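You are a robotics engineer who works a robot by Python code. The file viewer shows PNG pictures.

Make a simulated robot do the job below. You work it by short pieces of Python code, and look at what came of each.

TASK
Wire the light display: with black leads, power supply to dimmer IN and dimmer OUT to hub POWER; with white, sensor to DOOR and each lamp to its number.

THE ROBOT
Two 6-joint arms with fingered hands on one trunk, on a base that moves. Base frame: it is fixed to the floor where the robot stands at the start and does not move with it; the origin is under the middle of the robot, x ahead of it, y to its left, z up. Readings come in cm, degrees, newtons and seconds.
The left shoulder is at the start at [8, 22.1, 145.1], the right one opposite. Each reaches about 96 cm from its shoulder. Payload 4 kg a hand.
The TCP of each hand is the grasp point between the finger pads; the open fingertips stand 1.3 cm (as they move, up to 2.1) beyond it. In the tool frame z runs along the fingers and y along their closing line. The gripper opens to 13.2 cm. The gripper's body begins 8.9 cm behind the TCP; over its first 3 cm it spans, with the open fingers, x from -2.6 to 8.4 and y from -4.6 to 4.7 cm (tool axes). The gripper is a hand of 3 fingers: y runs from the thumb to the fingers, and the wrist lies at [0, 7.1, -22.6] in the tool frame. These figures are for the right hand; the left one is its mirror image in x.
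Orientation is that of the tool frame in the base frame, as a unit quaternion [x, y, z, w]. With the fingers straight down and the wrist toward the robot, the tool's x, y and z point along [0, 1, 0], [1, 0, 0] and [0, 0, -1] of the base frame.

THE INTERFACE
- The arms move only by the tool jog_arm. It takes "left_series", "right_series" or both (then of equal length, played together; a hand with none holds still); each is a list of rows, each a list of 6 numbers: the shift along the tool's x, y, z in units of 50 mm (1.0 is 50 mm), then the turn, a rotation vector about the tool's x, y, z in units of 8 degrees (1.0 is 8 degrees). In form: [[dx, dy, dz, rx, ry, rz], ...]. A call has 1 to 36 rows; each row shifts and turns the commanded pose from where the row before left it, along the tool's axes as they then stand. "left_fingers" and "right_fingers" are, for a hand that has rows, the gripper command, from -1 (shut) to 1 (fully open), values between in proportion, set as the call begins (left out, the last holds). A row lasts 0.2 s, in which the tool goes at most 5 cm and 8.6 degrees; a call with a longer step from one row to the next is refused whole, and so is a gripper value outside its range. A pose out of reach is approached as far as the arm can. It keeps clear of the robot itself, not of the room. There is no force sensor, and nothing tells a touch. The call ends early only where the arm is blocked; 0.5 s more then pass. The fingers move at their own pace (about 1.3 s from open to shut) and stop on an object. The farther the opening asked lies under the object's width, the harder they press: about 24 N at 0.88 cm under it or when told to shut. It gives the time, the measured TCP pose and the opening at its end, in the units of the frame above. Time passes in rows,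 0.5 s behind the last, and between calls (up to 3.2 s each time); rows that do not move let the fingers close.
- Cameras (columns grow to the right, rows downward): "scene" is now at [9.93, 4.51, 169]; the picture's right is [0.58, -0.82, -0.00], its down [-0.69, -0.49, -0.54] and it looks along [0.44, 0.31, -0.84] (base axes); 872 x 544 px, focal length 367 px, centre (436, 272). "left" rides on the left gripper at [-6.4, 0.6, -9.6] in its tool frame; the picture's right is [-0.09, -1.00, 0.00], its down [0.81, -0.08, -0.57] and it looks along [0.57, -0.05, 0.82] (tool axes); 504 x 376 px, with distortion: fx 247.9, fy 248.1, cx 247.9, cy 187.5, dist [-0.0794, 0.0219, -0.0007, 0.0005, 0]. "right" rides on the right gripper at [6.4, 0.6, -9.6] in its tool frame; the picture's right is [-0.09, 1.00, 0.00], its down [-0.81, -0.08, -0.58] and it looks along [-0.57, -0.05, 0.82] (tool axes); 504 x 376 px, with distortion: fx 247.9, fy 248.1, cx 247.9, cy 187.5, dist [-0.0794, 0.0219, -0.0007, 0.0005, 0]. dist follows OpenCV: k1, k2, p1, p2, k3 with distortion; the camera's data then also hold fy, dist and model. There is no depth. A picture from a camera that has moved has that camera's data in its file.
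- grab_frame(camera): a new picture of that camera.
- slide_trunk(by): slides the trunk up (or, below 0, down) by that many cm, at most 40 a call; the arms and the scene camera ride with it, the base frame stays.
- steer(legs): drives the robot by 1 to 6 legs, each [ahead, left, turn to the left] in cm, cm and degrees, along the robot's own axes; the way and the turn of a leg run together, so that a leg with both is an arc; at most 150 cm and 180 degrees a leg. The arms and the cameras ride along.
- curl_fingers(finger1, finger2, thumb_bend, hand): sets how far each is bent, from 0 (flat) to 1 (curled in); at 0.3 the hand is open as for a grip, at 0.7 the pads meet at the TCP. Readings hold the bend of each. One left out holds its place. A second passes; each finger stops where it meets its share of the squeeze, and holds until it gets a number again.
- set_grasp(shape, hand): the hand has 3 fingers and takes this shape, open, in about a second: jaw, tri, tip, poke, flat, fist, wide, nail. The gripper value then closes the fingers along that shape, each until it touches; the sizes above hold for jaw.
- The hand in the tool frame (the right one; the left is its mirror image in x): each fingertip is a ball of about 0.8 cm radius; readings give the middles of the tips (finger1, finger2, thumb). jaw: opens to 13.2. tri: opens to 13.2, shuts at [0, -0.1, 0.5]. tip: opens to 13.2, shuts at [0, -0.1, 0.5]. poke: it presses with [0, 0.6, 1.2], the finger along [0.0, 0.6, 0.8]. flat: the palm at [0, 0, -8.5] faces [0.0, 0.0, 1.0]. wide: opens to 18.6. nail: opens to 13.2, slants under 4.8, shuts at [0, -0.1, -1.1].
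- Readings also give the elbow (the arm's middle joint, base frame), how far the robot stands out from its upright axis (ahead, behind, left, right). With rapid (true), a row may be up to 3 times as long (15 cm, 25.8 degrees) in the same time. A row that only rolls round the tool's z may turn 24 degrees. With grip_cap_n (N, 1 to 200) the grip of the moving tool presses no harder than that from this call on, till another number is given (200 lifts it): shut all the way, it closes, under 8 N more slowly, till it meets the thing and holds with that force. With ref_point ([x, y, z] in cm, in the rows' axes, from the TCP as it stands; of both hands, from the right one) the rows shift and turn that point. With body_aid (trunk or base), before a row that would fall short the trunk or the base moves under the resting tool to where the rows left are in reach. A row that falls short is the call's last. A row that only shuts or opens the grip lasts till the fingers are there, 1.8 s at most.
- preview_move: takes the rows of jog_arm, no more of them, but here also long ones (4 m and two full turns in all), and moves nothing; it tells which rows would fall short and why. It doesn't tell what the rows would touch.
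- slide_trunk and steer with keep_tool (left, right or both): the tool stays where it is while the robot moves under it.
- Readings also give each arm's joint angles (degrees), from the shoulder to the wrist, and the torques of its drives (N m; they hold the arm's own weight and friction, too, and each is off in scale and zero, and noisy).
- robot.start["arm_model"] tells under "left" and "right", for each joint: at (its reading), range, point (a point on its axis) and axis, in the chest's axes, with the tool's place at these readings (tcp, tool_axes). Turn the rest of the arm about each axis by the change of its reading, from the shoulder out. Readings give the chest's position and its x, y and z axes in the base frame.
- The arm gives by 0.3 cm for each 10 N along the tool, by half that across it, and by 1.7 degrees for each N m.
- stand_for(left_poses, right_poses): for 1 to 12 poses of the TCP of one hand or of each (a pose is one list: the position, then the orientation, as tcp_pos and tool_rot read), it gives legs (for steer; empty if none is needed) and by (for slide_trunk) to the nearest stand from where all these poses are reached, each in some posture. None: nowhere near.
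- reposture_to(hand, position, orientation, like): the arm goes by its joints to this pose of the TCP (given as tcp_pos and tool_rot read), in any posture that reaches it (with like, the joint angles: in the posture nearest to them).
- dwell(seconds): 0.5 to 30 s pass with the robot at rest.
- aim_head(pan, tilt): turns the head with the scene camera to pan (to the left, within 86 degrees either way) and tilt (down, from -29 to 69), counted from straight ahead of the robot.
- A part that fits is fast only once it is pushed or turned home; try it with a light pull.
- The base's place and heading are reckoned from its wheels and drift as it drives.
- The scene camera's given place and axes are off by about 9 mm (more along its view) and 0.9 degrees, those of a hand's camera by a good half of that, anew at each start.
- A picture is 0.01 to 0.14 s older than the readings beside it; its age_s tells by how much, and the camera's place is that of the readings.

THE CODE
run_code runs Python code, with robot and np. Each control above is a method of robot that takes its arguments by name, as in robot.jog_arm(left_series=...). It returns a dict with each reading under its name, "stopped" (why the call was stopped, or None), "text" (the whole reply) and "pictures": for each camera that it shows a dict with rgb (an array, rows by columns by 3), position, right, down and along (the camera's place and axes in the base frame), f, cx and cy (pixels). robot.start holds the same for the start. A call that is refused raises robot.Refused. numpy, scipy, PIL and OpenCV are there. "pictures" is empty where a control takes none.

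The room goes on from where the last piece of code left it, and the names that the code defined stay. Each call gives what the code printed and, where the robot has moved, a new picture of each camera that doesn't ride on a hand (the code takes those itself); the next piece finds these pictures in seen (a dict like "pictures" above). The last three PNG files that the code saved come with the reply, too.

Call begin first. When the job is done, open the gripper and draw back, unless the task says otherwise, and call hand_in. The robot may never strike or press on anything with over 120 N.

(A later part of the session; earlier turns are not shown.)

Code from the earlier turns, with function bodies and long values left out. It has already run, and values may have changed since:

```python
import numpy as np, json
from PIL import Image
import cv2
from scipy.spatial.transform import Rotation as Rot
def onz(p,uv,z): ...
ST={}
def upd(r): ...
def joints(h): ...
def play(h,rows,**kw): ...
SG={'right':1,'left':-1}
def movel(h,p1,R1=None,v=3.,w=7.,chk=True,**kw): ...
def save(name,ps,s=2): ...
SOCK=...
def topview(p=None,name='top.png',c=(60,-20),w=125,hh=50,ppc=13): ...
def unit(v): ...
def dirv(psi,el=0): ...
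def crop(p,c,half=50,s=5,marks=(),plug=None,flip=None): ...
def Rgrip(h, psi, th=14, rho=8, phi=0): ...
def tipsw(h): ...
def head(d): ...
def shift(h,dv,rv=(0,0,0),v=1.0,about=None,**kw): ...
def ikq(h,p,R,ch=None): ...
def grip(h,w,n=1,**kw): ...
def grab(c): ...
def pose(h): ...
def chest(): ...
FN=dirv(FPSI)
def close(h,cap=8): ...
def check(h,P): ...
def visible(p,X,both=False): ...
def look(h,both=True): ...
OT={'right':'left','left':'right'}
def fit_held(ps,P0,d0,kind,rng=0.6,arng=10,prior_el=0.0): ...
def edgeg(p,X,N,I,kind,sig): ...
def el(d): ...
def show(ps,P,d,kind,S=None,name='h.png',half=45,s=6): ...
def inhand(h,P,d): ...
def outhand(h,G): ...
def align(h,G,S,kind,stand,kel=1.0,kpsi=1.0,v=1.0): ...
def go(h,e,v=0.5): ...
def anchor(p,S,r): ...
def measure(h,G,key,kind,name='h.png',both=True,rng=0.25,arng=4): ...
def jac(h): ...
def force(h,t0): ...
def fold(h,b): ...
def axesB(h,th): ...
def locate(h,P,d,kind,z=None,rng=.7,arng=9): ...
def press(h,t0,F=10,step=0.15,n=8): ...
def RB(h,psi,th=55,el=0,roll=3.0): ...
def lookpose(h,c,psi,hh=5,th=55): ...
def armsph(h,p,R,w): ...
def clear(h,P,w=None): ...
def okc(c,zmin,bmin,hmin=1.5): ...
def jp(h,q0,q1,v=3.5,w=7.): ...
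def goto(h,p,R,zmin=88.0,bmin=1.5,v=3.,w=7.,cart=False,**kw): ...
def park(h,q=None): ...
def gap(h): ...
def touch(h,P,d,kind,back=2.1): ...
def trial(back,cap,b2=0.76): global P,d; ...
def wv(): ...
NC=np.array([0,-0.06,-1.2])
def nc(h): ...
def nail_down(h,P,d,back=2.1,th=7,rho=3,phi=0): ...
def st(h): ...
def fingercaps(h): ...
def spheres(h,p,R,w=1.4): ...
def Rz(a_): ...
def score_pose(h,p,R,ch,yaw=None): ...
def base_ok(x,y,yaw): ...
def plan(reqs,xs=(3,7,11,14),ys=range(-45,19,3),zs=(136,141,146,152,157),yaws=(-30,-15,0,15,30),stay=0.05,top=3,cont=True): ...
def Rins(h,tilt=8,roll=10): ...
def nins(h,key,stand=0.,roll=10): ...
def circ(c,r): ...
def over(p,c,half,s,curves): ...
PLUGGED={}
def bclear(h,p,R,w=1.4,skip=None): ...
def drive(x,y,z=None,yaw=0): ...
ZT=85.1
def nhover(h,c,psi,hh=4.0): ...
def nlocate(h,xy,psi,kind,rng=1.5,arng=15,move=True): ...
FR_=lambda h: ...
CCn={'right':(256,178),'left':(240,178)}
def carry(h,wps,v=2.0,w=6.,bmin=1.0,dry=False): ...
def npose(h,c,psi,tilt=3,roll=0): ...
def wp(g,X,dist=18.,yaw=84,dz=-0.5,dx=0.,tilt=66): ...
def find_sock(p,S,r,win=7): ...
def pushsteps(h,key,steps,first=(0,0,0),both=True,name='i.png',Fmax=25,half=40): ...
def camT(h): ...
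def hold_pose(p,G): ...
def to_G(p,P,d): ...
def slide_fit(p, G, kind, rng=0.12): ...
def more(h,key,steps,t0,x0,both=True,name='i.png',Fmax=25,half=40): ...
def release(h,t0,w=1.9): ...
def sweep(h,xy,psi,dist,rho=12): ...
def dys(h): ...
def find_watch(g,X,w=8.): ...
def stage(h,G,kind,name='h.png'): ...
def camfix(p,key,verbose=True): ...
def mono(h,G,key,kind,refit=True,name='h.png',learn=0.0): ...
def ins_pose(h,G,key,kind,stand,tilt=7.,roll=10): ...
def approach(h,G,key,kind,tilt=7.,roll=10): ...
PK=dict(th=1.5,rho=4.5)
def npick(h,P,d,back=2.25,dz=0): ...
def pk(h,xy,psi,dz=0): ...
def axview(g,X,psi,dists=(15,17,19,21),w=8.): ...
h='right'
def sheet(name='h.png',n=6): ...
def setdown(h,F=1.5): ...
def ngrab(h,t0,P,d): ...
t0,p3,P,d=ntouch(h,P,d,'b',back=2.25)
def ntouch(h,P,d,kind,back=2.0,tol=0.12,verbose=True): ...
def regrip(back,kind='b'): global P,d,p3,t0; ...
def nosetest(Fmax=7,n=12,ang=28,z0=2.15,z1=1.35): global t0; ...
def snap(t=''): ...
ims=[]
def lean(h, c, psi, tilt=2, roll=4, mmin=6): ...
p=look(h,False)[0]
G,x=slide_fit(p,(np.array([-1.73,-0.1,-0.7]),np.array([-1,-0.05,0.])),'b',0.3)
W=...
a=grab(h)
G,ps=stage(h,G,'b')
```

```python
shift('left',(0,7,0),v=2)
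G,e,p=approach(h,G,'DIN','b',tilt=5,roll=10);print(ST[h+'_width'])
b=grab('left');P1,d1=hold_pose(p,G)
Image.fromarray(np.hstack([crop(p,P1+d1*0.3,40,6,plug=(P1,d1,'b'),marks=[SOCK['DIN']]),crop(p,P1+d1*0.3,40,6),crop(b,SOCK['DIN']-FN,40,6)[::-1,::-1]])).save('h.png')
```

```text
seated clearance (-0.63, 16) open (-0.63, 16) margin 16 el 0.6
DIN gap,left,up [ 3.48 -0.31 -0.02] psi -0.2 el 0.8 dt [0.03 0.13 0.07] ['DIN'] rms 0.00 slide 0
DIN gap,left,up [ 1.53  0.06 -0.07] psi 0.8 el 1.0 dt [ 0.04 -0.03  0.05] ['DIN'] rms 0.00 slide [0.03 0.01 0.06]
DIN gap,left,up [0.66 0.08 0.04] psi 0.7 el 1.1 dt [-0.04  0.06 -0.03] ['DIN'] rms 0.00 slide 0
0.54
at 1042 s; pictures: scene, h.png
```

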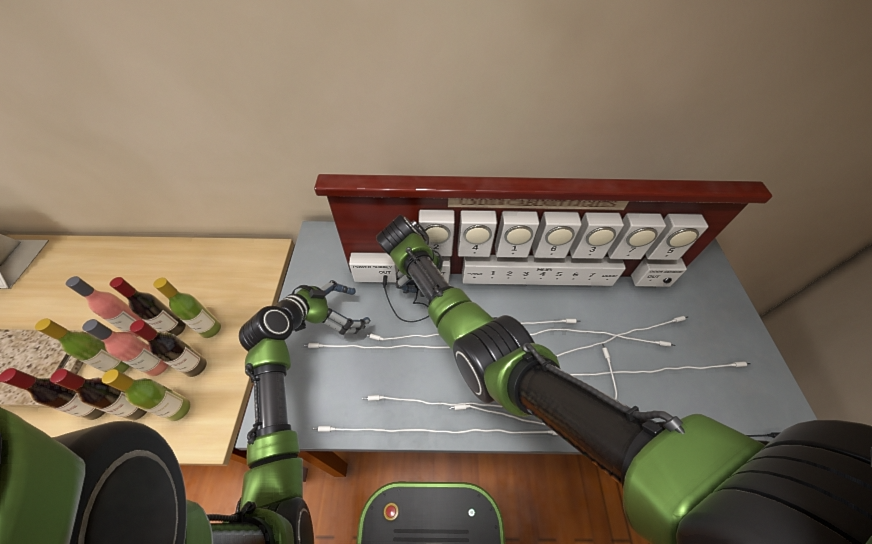

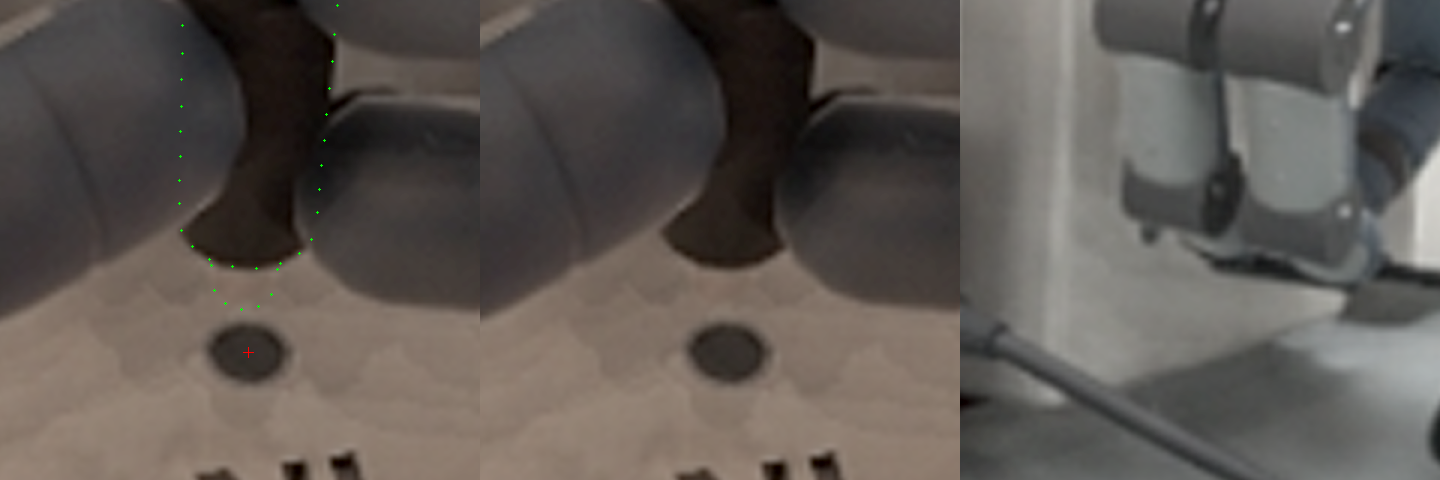

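```python
for roll in(-10,-5,0,5,10):
    print(roll,[(tl,bclear(h,*ins_pose(h,G,'DIN','b',-0.95,tl,roll),0.5),round(el(ins_pose(h,G,'DIN','b',-0.95,tl,roll)[1]@G[1]),1),round(score_pose(h,*ins_pose(h,G,'DIN','b',-0.95,tl,roll),chest()[0])[0])) for tl in(5,6.5,8)])
```

```text
-10 [(5, (-0.1, 10), 3.0, -99), (6.5, (-0.09, 10), 4.5, -99), (8, (-0.09, 10), 6.0, -99)]
-5 [(5, (-0.26, 16), 2.5, -99), (6.5, (-0.09, 10), 4.0, -99), (8, (-0.08, 10), 5.5, -99)]
0 [(5, (-0.36, 16), 1.9, -99), (6.5, (-0.1, 16), 3.4, -99), (8, (-0.07, 10), 4.9, 5)]
5 [(5, (-0.46, 16), 1.4, 9), (6.5, (-0.21, 16), 2.9, 13), (8, (-0.07, 10), 4.4, 16)]
10 [(5, (-0.56, 16), 0.8, 16), (6.5, (-0.32, 16), 2.3, 18), (8, (-0.07, 16), 3.8, 19)]
at 1042 s; pictures: none, as the robot has not moved
```

```python
key='DIN'
movel(h,*ins_pose(h,G,key,'b',1.2,7.5,10),v=0.5,w=2);upd(robot.dwell(seconds=.5))
G,e,p=mono(h,G,key,'b',learn=0.5,name=None)
go(h,(e[0]-0.65,e[1],e[2]),v=0.3);upd(robot.dwell(seconds=.5))
G,e,p=mono(h,G,key,'b',refit=False,name=None)
go(h,(e[0]-0.25,e[1],e[2]),v=0.2);upd(robot.dwell(seconds=.5))
G,e,p=mono(h,G,key,'b',refit=False,name=None)
b=grab('left');P1,d1=hold_pose(p,G);print(ST[h+'_width'])
Image.fromarray(np.hstack([crop(p,P1+d1*0.3,30,8,plug=(P1,d1,'b'),marks=[SOCK[key]]),crop(p,P1+d1*0.3,30,8),crop(b,SOCK[key]-FN,20,12)[::-1,::-1]])).save('h.png')
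```

```text
DIN gap,left,up [ 1.19 -0.14 -0.03] psi 0.6 el 3.2 dt [-0.03  0.   -0.04] ['DIN'] rms 0.00 slide [ 0.   -0.01  0.02]
DIN gap,left,up [0.61 0.05 0.03] psi 0.6 el 3.2 dt [0.01 0.01 0.02] ['DIN'] rms 0.00 slide 0
DIN gap,left,up [ 0.3  -0.02 -0.  ] psi 0.6 el 3.2 dt [-0.06  0.05 -0.06] ['DIN'] rms 0.00 slide 0
0.54
at 1047 s; pictures: scene, h.png
```

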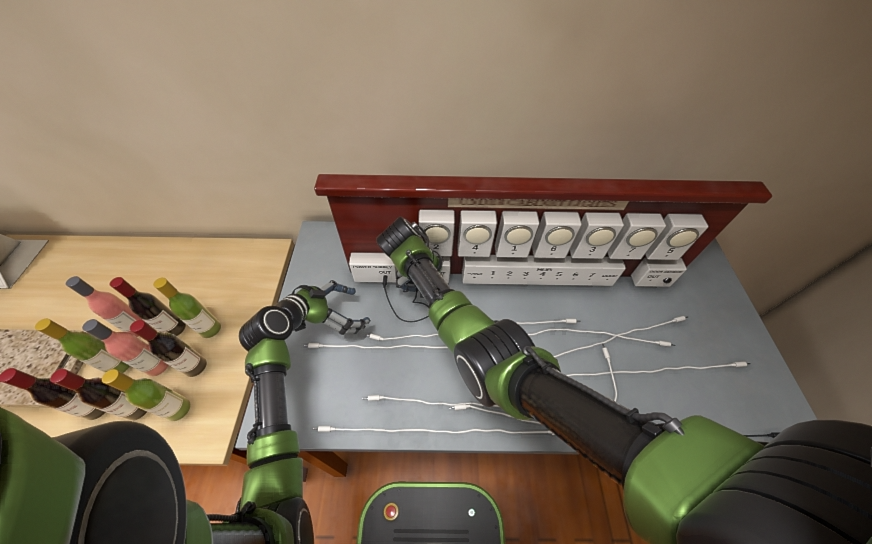

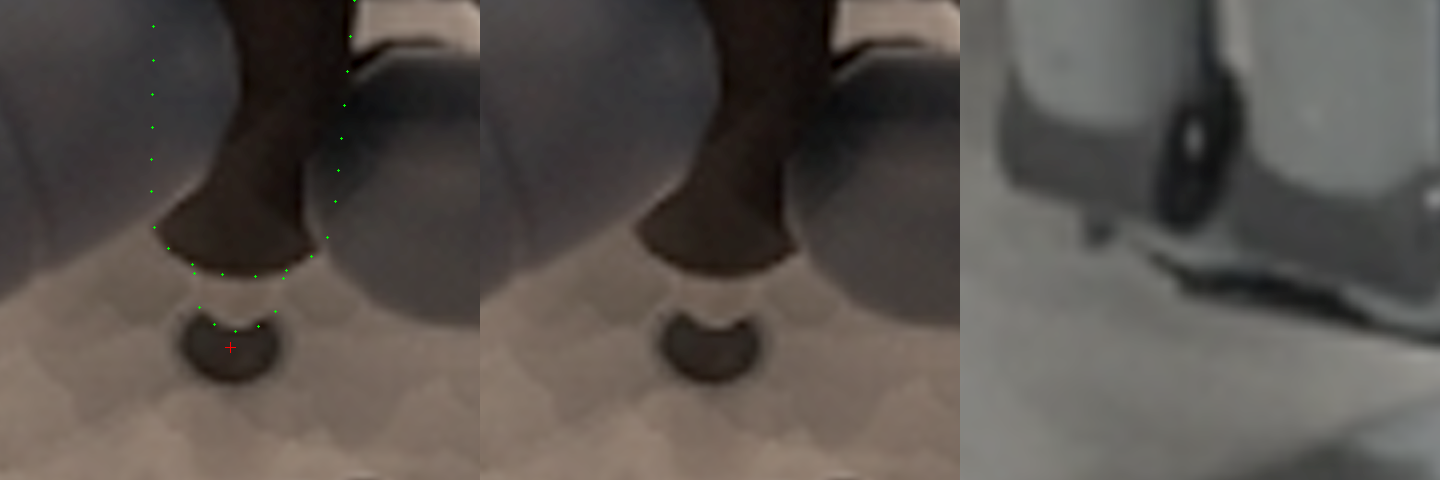

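```python
def pstep(h,key,steps,t0,x0,Fmax=16,wmin=0.25,side=True):
    global ims
    for s_ in steps:
        go(h,(s_,0,0) if np.isscalar(s_) else s_,v=0.25);f=force(h,t0);p=grab(h)
        print('+',s_,(pose(h)[0]-x0).round(2),'F',f.round(1),'w',ST[h+'_width'],'dy %.2f %.2f'%dys(h))
        im=[crop(p,(CCn[h][0],208),37,4)]
        if side: im.append(crop(grab(OT[h]),SOCK[key]-FN,18,8)[::-1,::-1]);im[1]=cv2.resize(im[1],(296,296))
        ims.append(np.vstack(im))
        if f[0]>Fmax or ST[h+'_width']<wmin: break
    return f
t0=np.array(ST[h+'_joint torques']);x0=pose(h)[0];ims=[]
pstep(h,key,[0.25,0.2,0.2,0.2],t0,x0,Fmax=7);sheet()
```

```text
+ 0.25 [ 0.13  0.11 -0.08] F [ 0.6  0.3 -0.3] w 0.54 dy 1.99 1.99
+ 0.2 [0.32 0.06 0.03] F [ 1.6 -0.  -0.7] w 0.55 dy 1.99 1.99
+ 0.2 [ 0.4   0.03 -0.06] F [ 3.   1.4 -0.6] w 0.55 dy 1.99 1.99
+ 0.2 [ 0.64 -0.04  0.  ] F [4.4 1.7 0.3] w 0.55 dy 1.99 1.99
at 1049 s; pictures: scene, h.png
```

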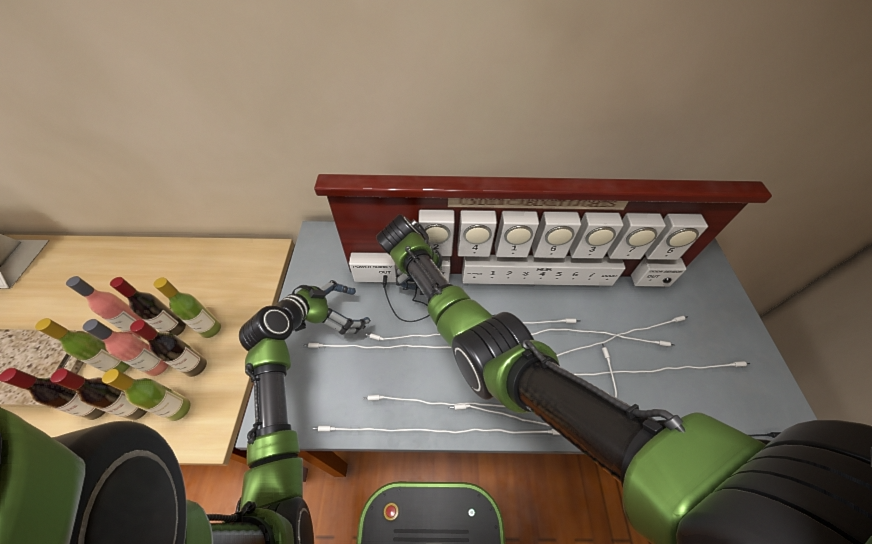

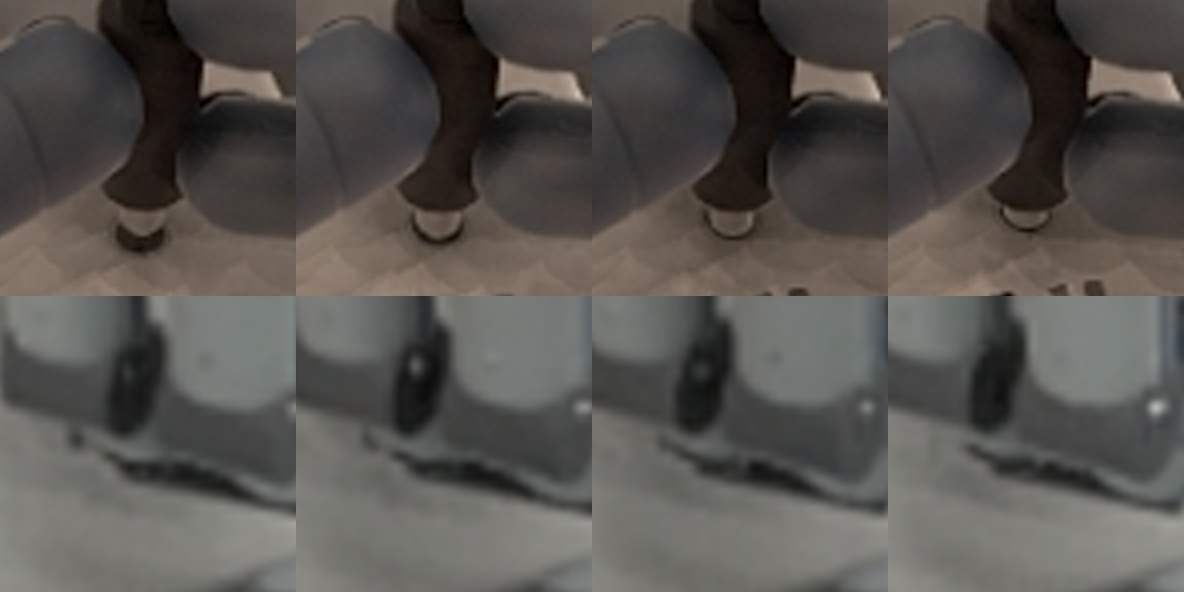

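```python
ims=[]
pstep(h,key,[(0.2,-0.05,0),0.2,0.2,0.2,0.2,0.2],t0,x0,Fmax=15);sheet()
```

```text
+ (0.2, -0.05, 0) [ 0.73  0.12 -0.08] F [6.5 0.8 0.3] w 0.56 dy 1.99 1.99
+ 0.2 [ 0.75  0.01 -0.13] F [ 9.2  0.3 -0.8] w 0.59 dy 1.88 1.88
+ 0.2 [ 0.84 -0.05 -0.19] F [12.7  0.1 -1.8] w 0.57 dy 1.88 1.92
+ 0.2 [ 1.19 -0.09 -0.08] F [10.6 -0.8 -0.8] w 0.57 dy 1.88 1.83
+ 0.2 [ 1.19 -0.08 -0.08] F [12.8 -0.2 -1.2] w 0.57 dy 1.94 1.83
+ 0.2 [ 1.22 -0.06 -0.07] F [17.1 -0.2 -1.7] w 0.58 dy 1.94 1.83
at 1053 s; pictures: scene, h.png
```

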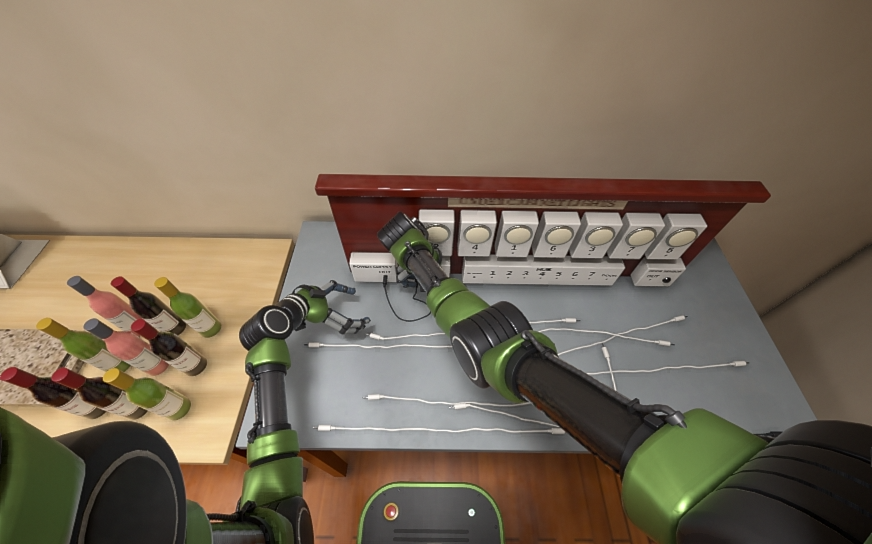

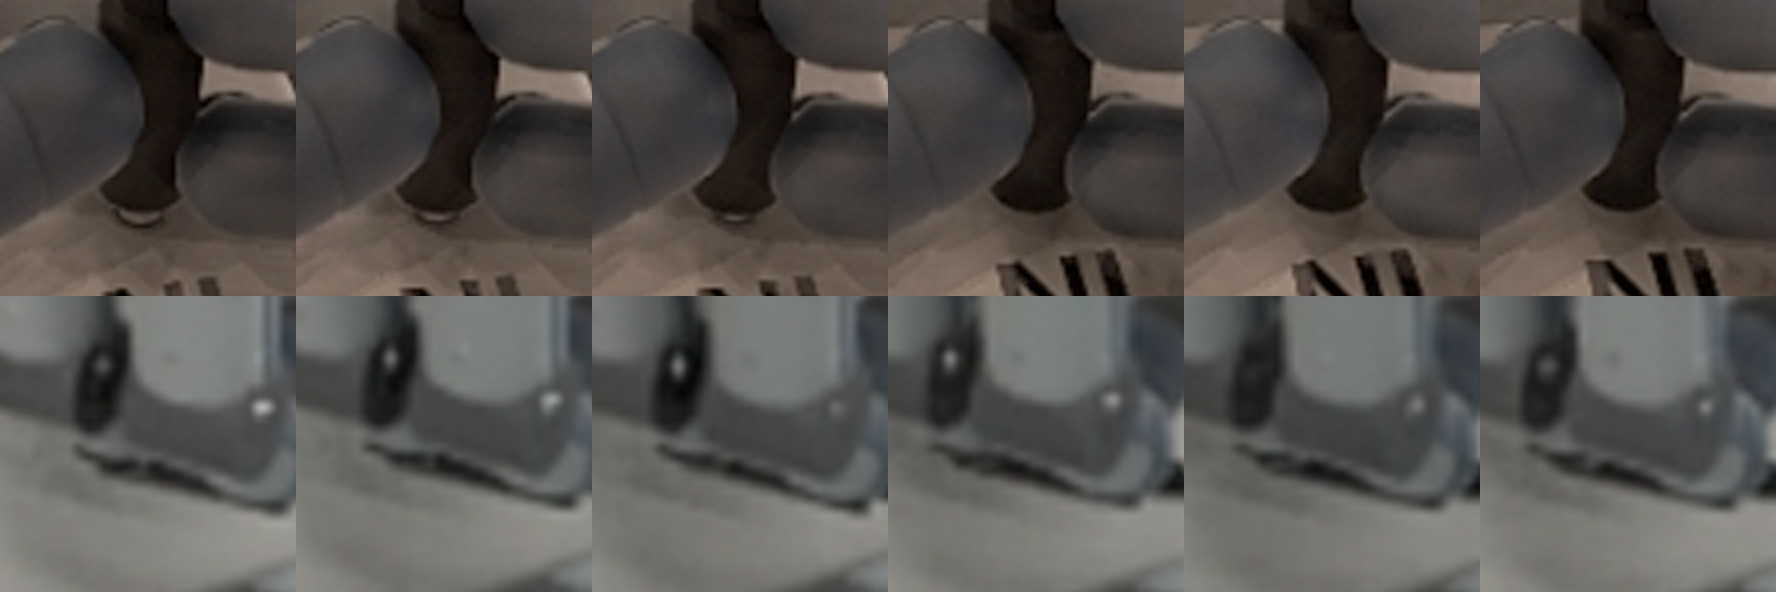

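```python
release(h,t0,1.7)
PLUGGED['DIN']=1
shift(h,(-3,0,4),v=2)
w_=find_watch('left',SOCK['DIN']-FN*2)
upd(robot.dwell(seconds=.5))
a=grab(h);b=grab('left')
Image.fromarray(np.hstack([crop(a,SOCK[key]-FN,30,8,plug=(SOCK[key],FN,'b'))[::-1,::-1],crop(a,SOCK['PS']-FN,30,8,plug=(SOCK['PS'],FN,'b'))[::-1,::-1],crop(b,SOCK[key]-FN,24,10)[::-1,::-1]])).save('h.png')
save('s.png',[b['rgb'][::-1,::-1],a['rgb'][::-1,::-1]],s=1.6)
```

```text
unloaded [-0.8  0.1 -0.8]
at 1061 s; pictures: scene, h.png, s.png
```

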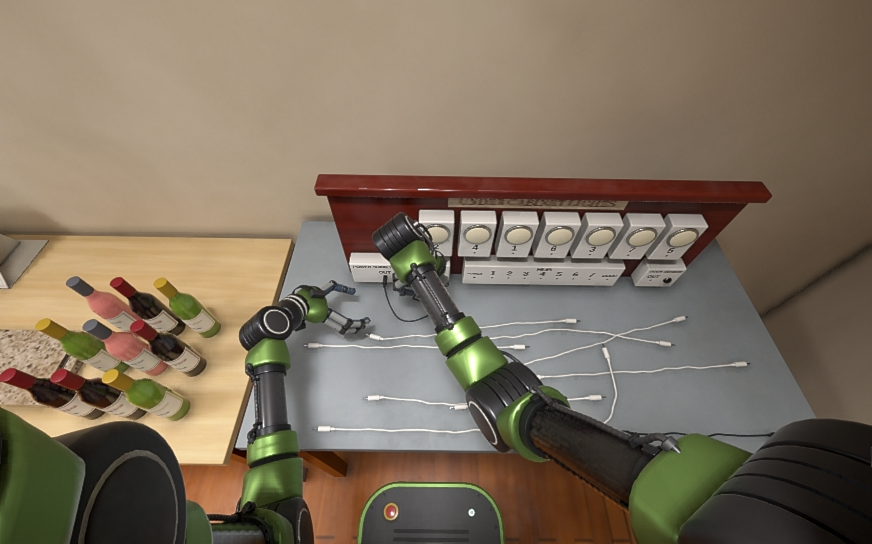

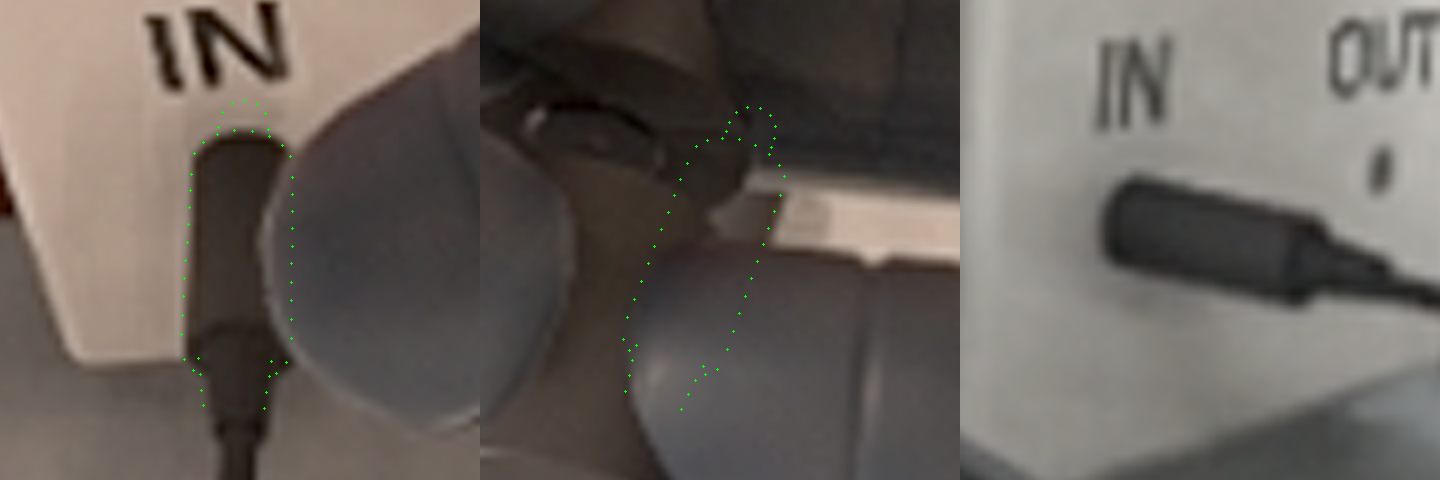

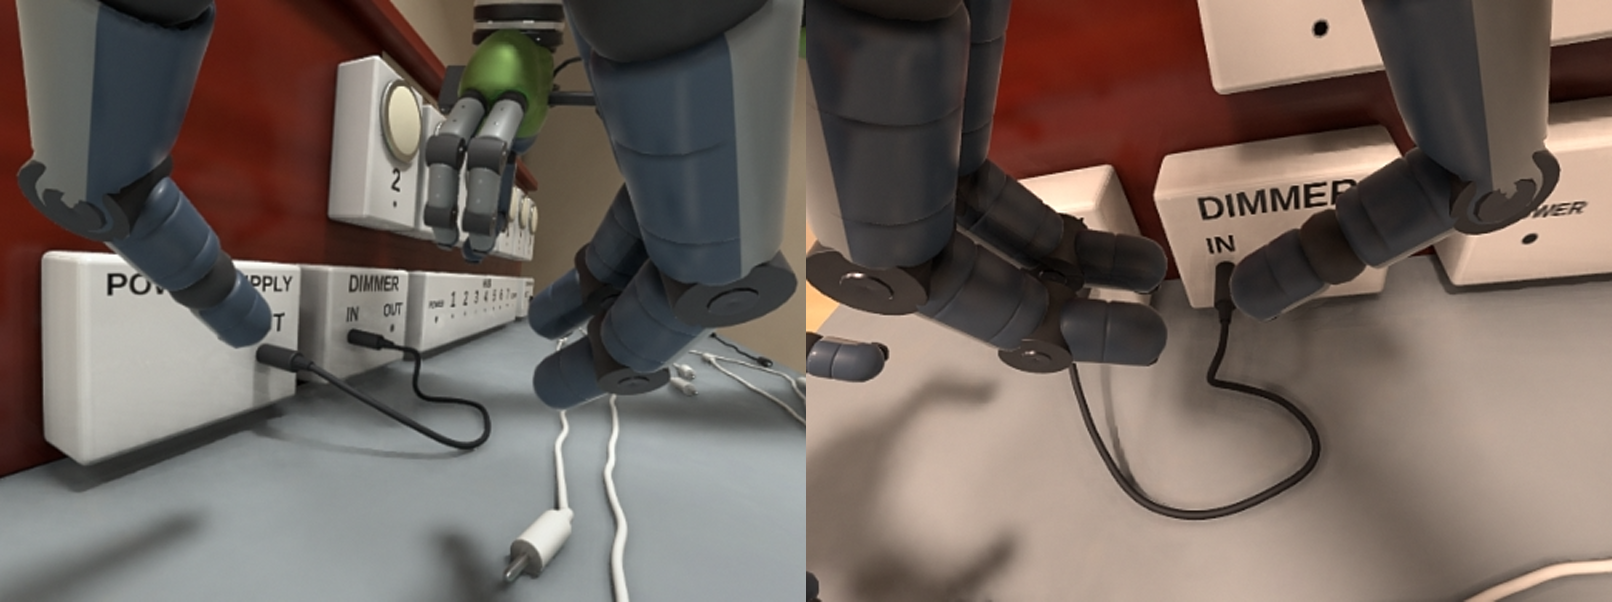

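```python
BACK=1.73
def npick(h,P,d,back=None,dz=0):
    back=BACK if back is None else back
    R=Rgrip(h,head(d),PK['th'],PK['rho'],4);c=P-back*d;c=np.array([c[0],c[1],ZT+1.05+dz]);return h,c-R@NC,R
def pk(h,xy,psi,dz=0): return npick(h,np.array([xy[0],xy[1],0.])+1.3*dirv(psi),dirv(psi),dz=dz)
shift('left',(-4,3,6),v=2.5);park('left');park('right')
topview()
SA=plan([pk('right',(42.4,-38.6),90),pk('right',(42.4,-38.6),90,5)],xs=(-1,3,7,11,14))
for hh in('right','left'): plan([nins(hh,'DOUT',0),nins(hh,'DOUT',4),nins(hh,'POW',0),nins(hh,'POW',4)])
```

```text
[ 25.7  14.    3.  146.    0. ] [[54, -19, 113, 32, -75, 119], [54, -19, 121, 31, -82, 124]]
[ 25.8  14.1   3.2 146.5   0.5] [[55, -19, 112, 32, -75, 118], [55, -19, 120, 31, -82, 123]]
[ 25.8  14.1   3.2 146.    0.5] [[55, -19, 113, 32, -76, 119], [55, -19, 121, 31, -83, 123]]
[ 18.4  14.    3.  146.    0. ] [[-25, 35, 52, -31, -91, -65], [-27, 27, 65, -31, -97, -67], [-16, 28, 64, -31, -91, -76], [-17, 21, 75, -31, -95, -77]]
[ 19.   14.1   3.2 146.5   0.5] [[-24, 34, 52, -31, -91, -65], [-26, 27, 65, -31, -96, -66], [-15, 28, 64, -31, -90, -75], [-17, 21, 74, -31, -94, -76]]
[ 18.2  14.1   3.2 146.    0.5] [[-24, 34, 54, -31, -92, -66], [-26, 27, 66, -31, -97, -67], [-15, 28, 65, -31, -91, -76], [-17, 21, 75, -31, -95, -77]]
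[ 19.8  14.    3.  152.  -15. ] [[-11, 25, 58, -31, -89, -62], [-13, 18, 69, -31, -93, -62], [-19, 37, 38, -30, -86, -51], [-21, 28, 53, -29, -93, -52]]
[ 17.4  14.   -3.  146.    0. ] [[-20, 31, 59, -31, -92, -70], [-22, 24, 71, -31, -97, -71], [-29, 40, 43, -30, -90, -59], [-31, 32, 57, -30, -97, -61]]
[ 17.9  14.   -6.  146.    0. ] [[-17, 29, 63, -31, -92, -73], [-19, 22, 74, -31, -96, -74], [-26, 37, 49, -31, -92, -63], [-28, 29, 62, -31, -97, -64]]
at 1071 s; pictures: scene, top.png
```

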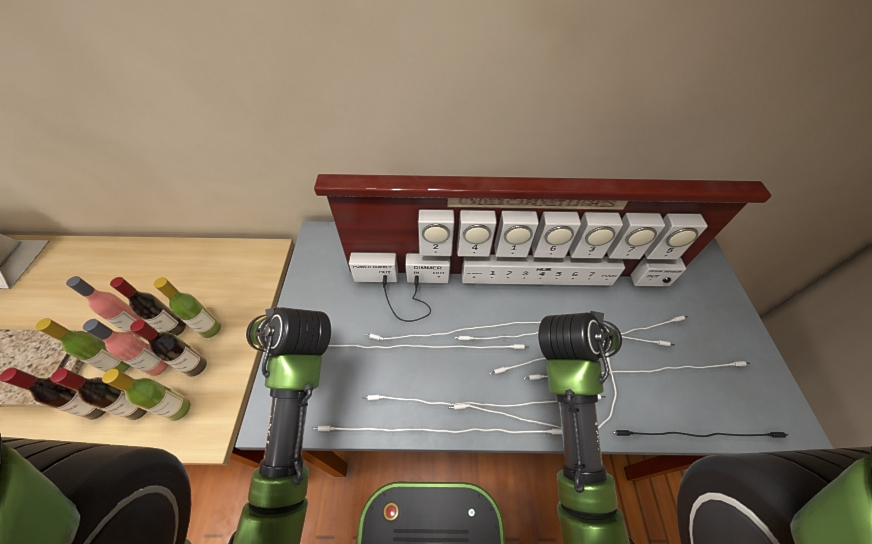

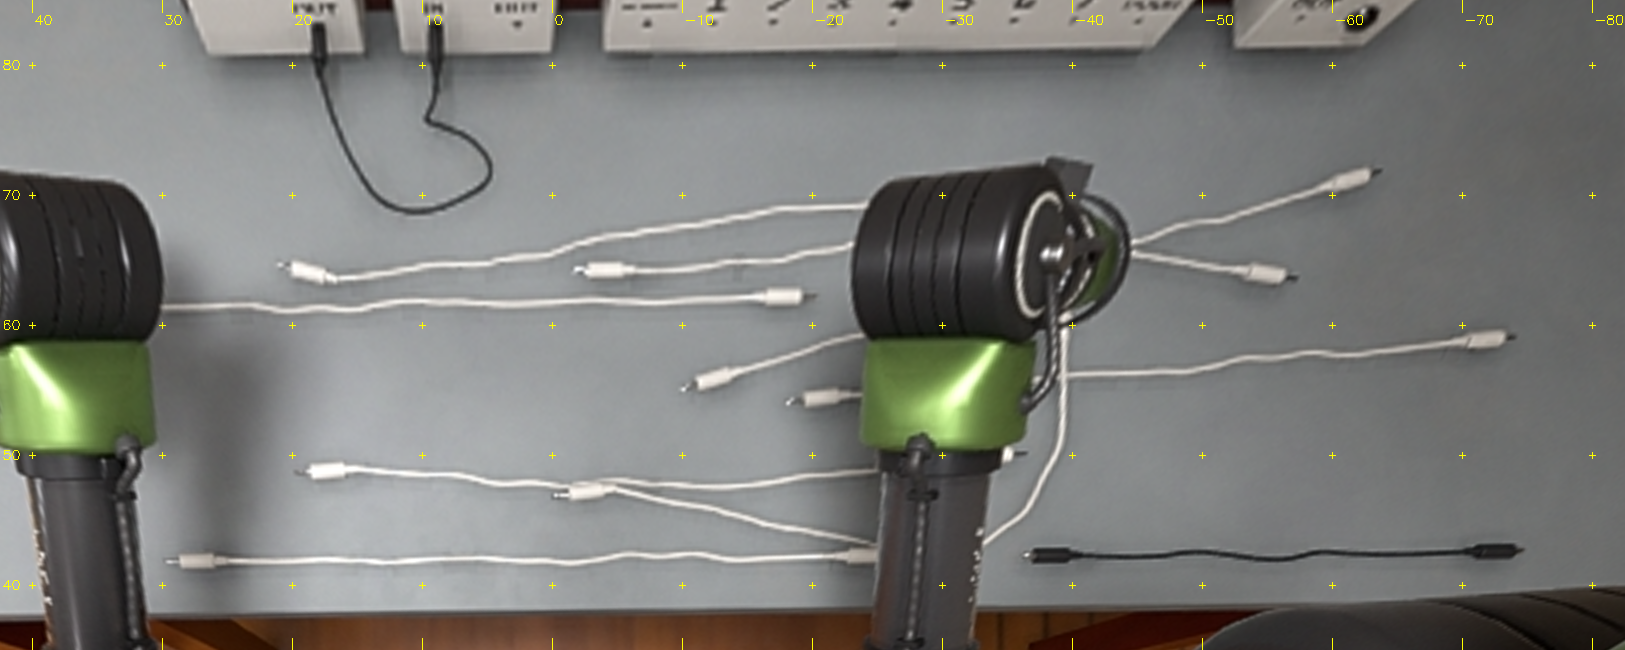

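```python
def ngrab(h,t0,P,d):
    G=inhand(h,P,d)
    play(h,[[0]*6]*6,**{h+'_fingers':-1},grip_cap_n=200);w0=ST[h+'_width']
    shift(h,(0,0,0.8),v=0.2);shift(h,(0,0,0.8),v=0.5);upd(robot.dwell(seconds=1.5));print('shut w',w0,'up w',ST[h+'_width'],'dy %.2f %.2f'%dys(h))
    ok=0.42<ST[h+'_width']<1.0 and min(dys(h))>1.7 and max(dys(h))<2.4
    return (np.array([G[0][0],-0.28,-0.69]),unit(np.array([-SG[h],-0.1,0.04]))),ok
def heldpic(h,G,kind,extra=(),name='h.png'):
    p=look(h,False)[0];G,x=slide_fit(p,G,kind,0.25);P1,d1=hold_pose(p,G);print('G',G[0].round(2),'yaw %.1f pitch %.1f'%(np.degrees(np.arcsin(G[1][1])),np.degrees(np.arcsin(G[1][2]))))
    Image.fromarray(np.hstack(list(extra)+[crop(p,P1-d1,50,4,plug=(P1,d1,kind)),cv2.resize(p['rgb'],(536,400))])).save(name);return G
h='right';kind='b'
P,d,p2=nlocate(h,(42.4,-38.6),90,kind)
grip(h,1.8,6,grip_cap_n=5)
t0,p3,P,d=ntouch(h,P,d,kind,back=BACK,tol=0.1)
G,ok=ngrab(h,t0,P,d);print(ok)
G=heldpic(h,G,kind,[crop(p3,P-d,50,4,plug=(P,d,kind))])
```

```text
plug [ 42.25 -36.99  85.65] psi 90.7 fit 36 clear (30.87, 2) margin 25
touch F [-1.9  0.9 -3.8] z [86.19 86.09 86.12] back 1.64 lat 0.06 dpsi -0.9 fit 34
shut w 0.73 up w 0.66 dy 2.27 2.08
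True
G [-1.7  -0.3  -0.77] yaw -6.8 pitch 2.3
at 1095 s; pictures: scene, h.png
```

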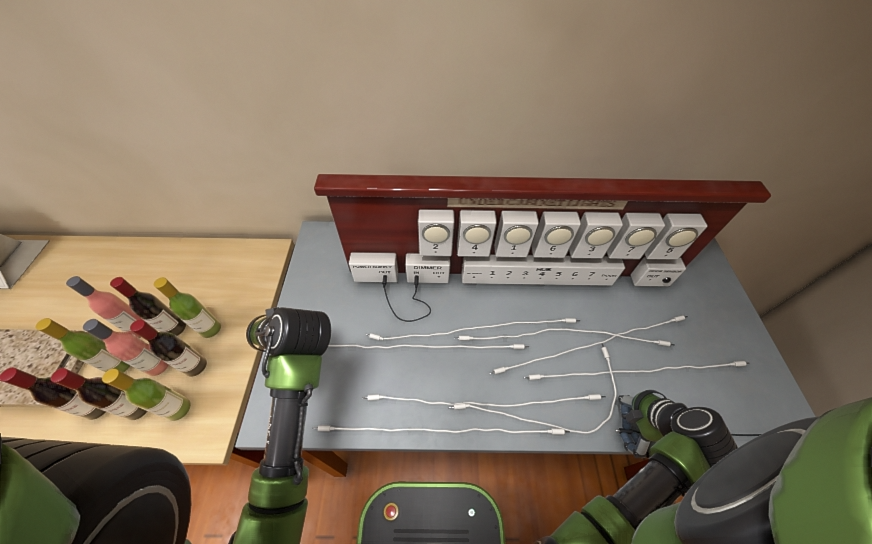

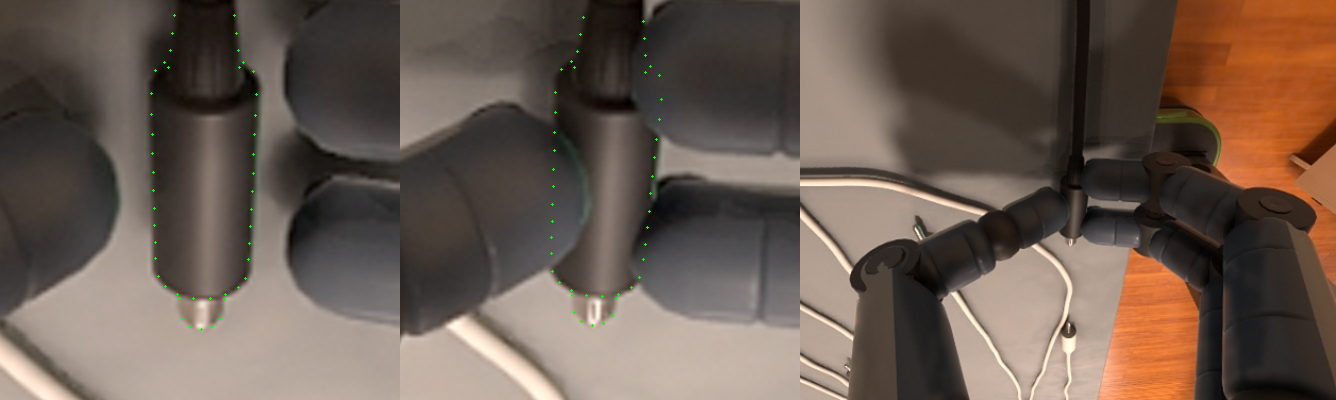

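```python
shift(h,(4,-1,4),v=1.5)
upd(robot.slide_trunk(by=10));print(chest()[0],nc(h))
W=[lean(h,c,a_) for c,a_ in(((48,-42,103),120),((50,-44,105),155),((52,-46,107),190),((53,-47,109),225),((54,-48,111),260),((55,-48,113),295),((56,-48,115),330),((57,-47,117),360))]
print(carry(h,W,dry=True))
carry(h,W,v=2,w=6);print(ST[h+'_width'],dys(h),joints(h))
save('h.png',[grab(h),grab('left')],s=1.4)
```

```text
[ 14.017   3.097 156.423] [ 46.363 -39.552 101.427]
(0, array([  33.677,   12.183,    0.   ,  115.844,  -28.075, -101.523, -137.666]), array([101.2,  20.8, -54.2, -16.1,  27.2]))
0.64 (np.float64(2.23), np.float64(2.04)) [  34.5   11.6    0.   116.9  -27.4 -102.  -138.5]
at 1112 s; pictures: scene, h.png
```

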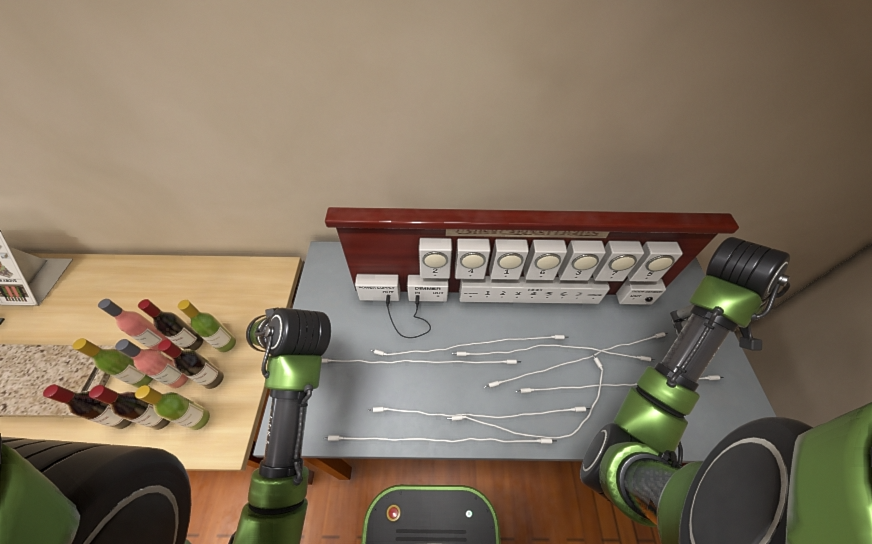

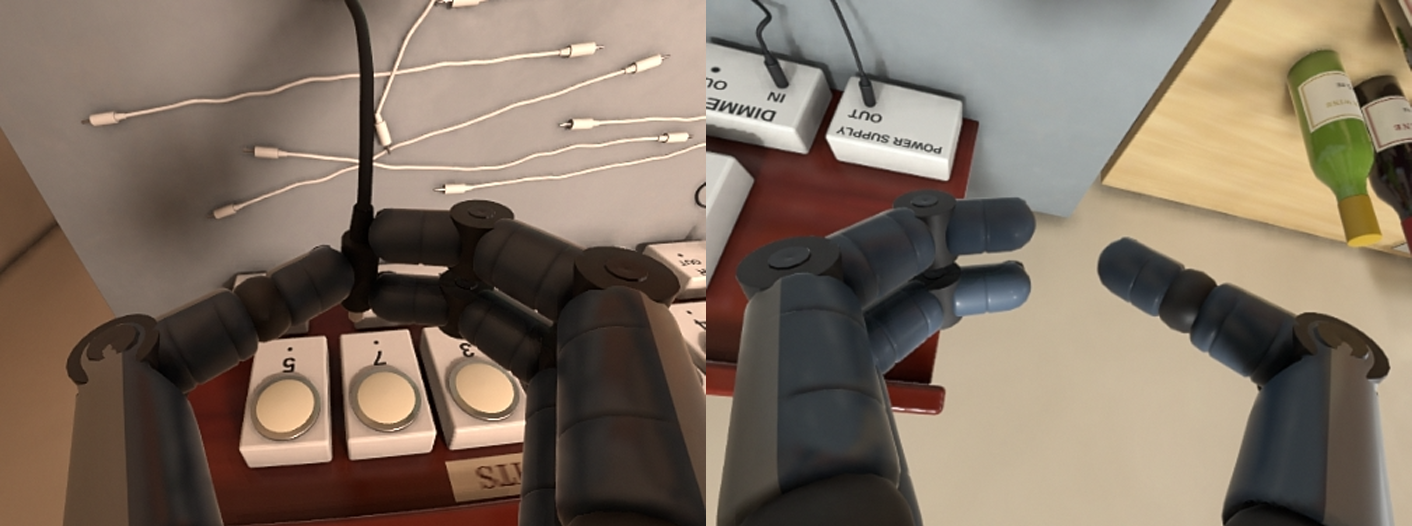

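```python
W=[lean(h,c,0,tilt=25) for c in((60,-46,123),(61,-30,123),(62,-12,123))]
print(carry(h,W,dry=True))
carry(h,W,v=2,w=6);upd(robot.dwell(seconds=1));print(ST[h+'_width'],dys(h),joints(h))
save('h.png',[grab(h)],s=1.4)
```

```text
(0, array([ -22.865,   -1.705,    0.   ,  137.17 ,  -47.84 , -107.702,  -82.018]), array([112.1,  18.5, -53.5,  -2.8,  23.9]))
0.64 (np.float64(2.21), np.float64(2.02)) [ -23.1   -2.1    0.   137.6  -47.9 -108.1  -81.7]
at 1120 s; pictures: scene, h.png
```

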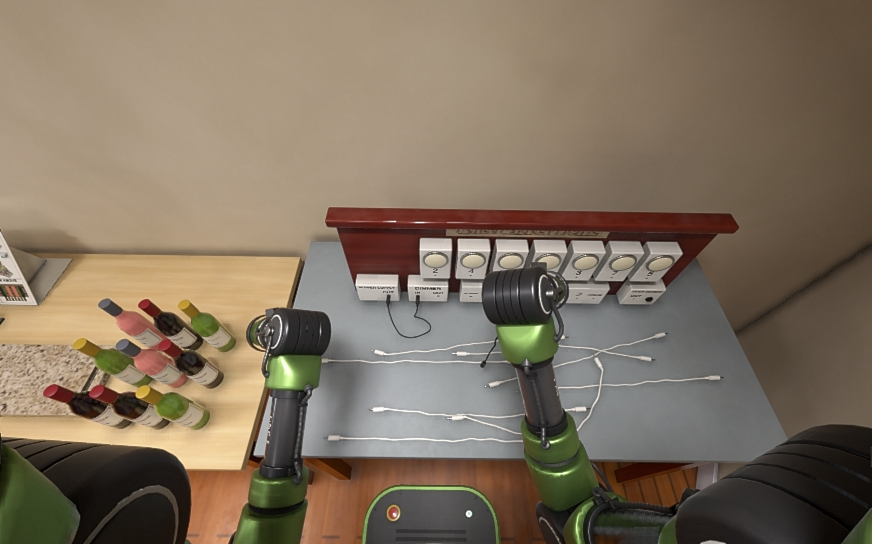

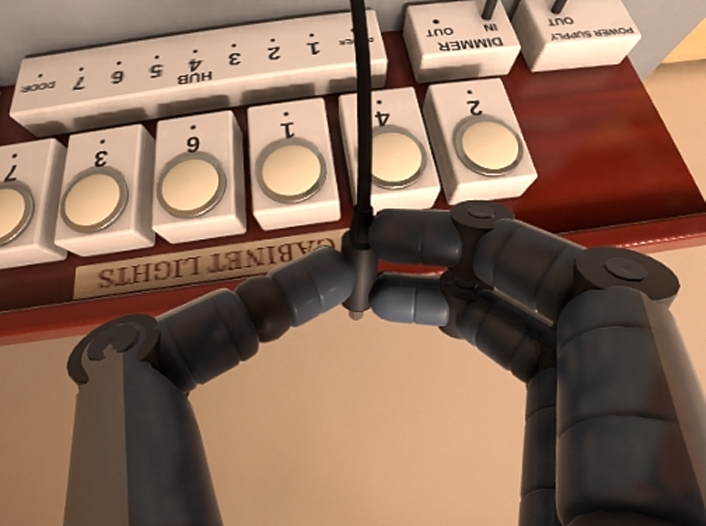

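```python
s=grab('scene');print([onz(s,np.array([484,365.]),z).round(1) for z in(88,90,92)],nc(h))
W=[lean(h,c,0,tilt=25) for c in((59,-4,123),(57.5,-1,120))]
print(carry(h,W,dry=True));carry(h,W,v=1.2,w=6);upd(robot.dwell(seconds=1));print(joints(h))
s=grab('scene');Image.fromarray(crop(s,(56,0,88),80,4)).save('h.png')
```

```text
[array([60. , -9.8, 88. ]), array([59.2, -9.5, 90. ]), array([58.4, -9.3, 92. ])] [ 62.175 -11.822 122.981]
(0, array([ -44.829,   -9.129,    0.   ,  134.403,  -51.395, -106.065,  -51.886]), array([118.5,  19.6, -28.1,   5.5,  15.2]))
[ -45.6  -10.     0.   135.5  -51.9 -106.3  -51.9]
at 1128 s; pictures: scene, h.png
```

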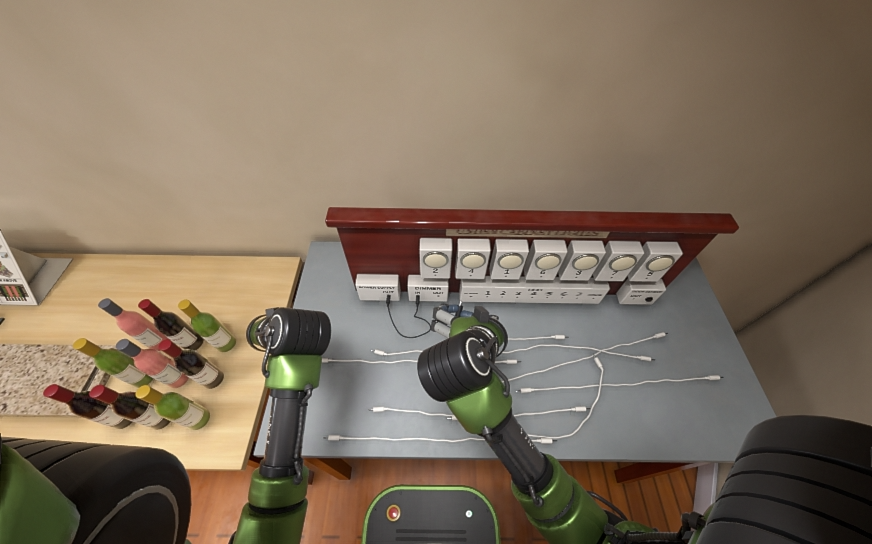

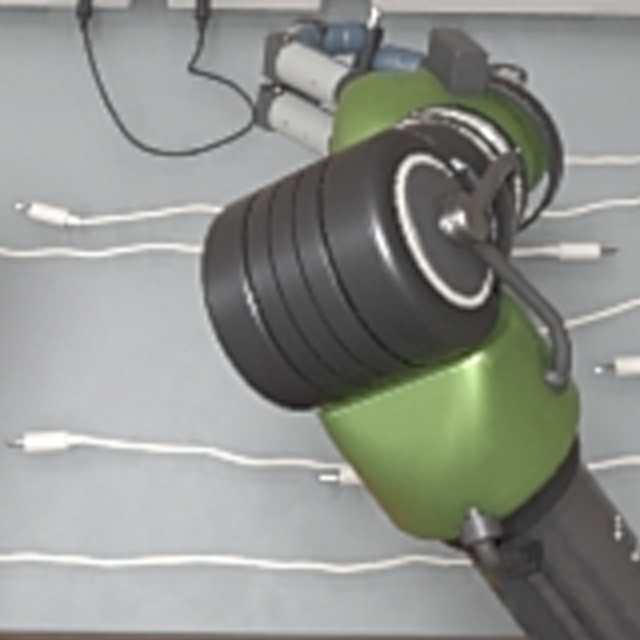

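```python
best=None
for yaw in(85,75,65):
  for tilt in(40,48):
    for dz in(8,12):
      for dx in(0,-4):
        w_=wp('left',(62,2,92),30,yaw,dz,dx,tilt);m,q=score_pose(*w_,chest()[0])
        if q is not None and (best is None or m>best[0]): best=(m,w_,(yaw,tilt,dz,dx))
print(best[0],best[2]);grip('left',8);goto(*best[1]);upd(robot.dwell(seconds=.5))
b=grab('left');save('h.png',[b['rgb'][::-1,::-1]],s=2)
```

```text
9.926336840965917 (65, 40, 12, 0)
at 1133 s; pictures: scene, h.png
```

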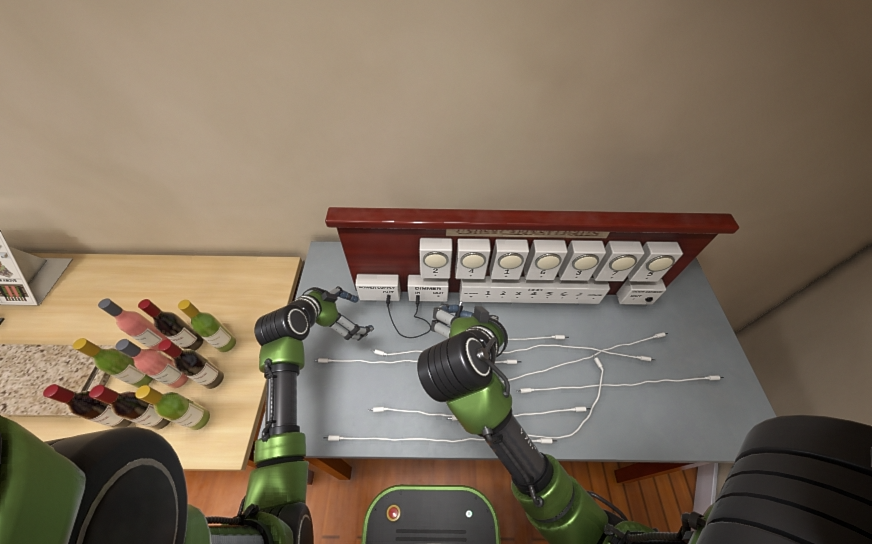

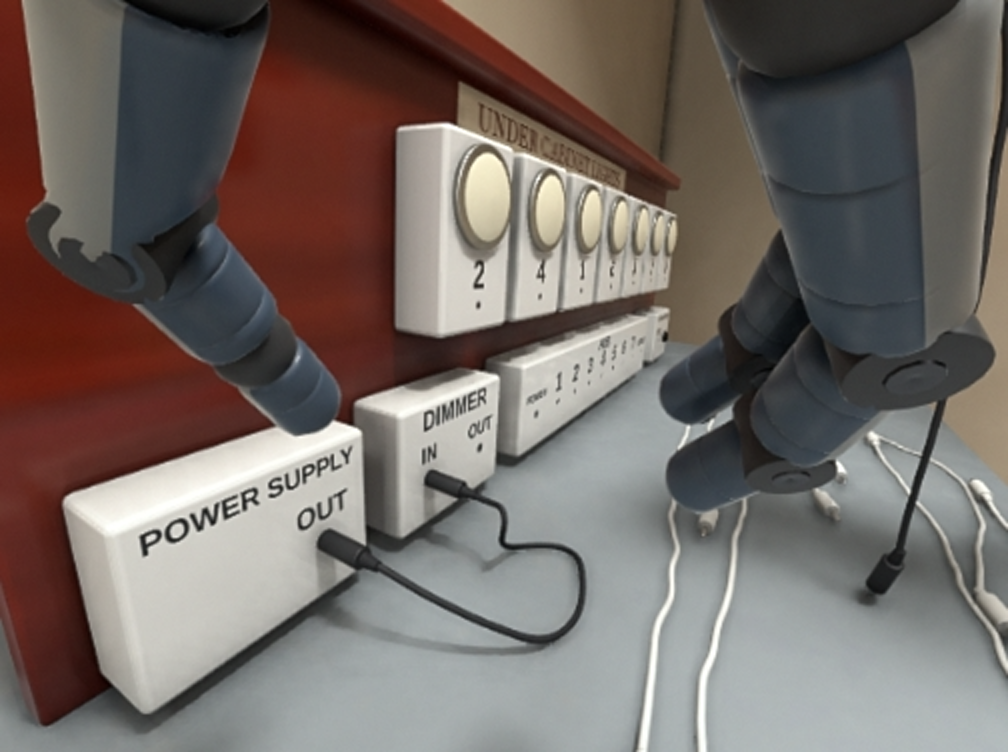

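```python
W=[lean(h,c,0,tilt=t_) for c,t_ in(((62,-1,118),22),((66,-3,113),18),((68,-9,105),12),((68,-9,99),8))]
print(carry(h,W,dry=True));carry(h,W[:2],v=1.0,w=6);b1=grab('left');carry(h,W[2:],v=1.2);b2=grab('left')
upd(robot.slide_trunk(by=-10,keep_tool='both'));print(chest()[0],nc(h),pose('left')[0],ST[h+'_width'])
carry(h,[lean(h,(68,-1,93),0,tilt=7,roll=6)],v=1.2);b3=grab('left')
save('h.png',[b['rgb'][::-1,::-1] for b in(b1,b2,b3)]+[grab(h)['rgb'][::-1,::-1]],s=1.4)
```

```text
(0, array([-19.382,  11.364,   0.   ,  84.882, -37.19 , -98.72 , -74.936]), array([ 98. ,   9.6, -25.9,   6.2,  19.5]))
[ 14.191   3.183 146.593] [67.931 -8.937 99.004] [ 67.296  22.273 100.893] 0.47
at 1145 s; pictures: scene, h.png
```

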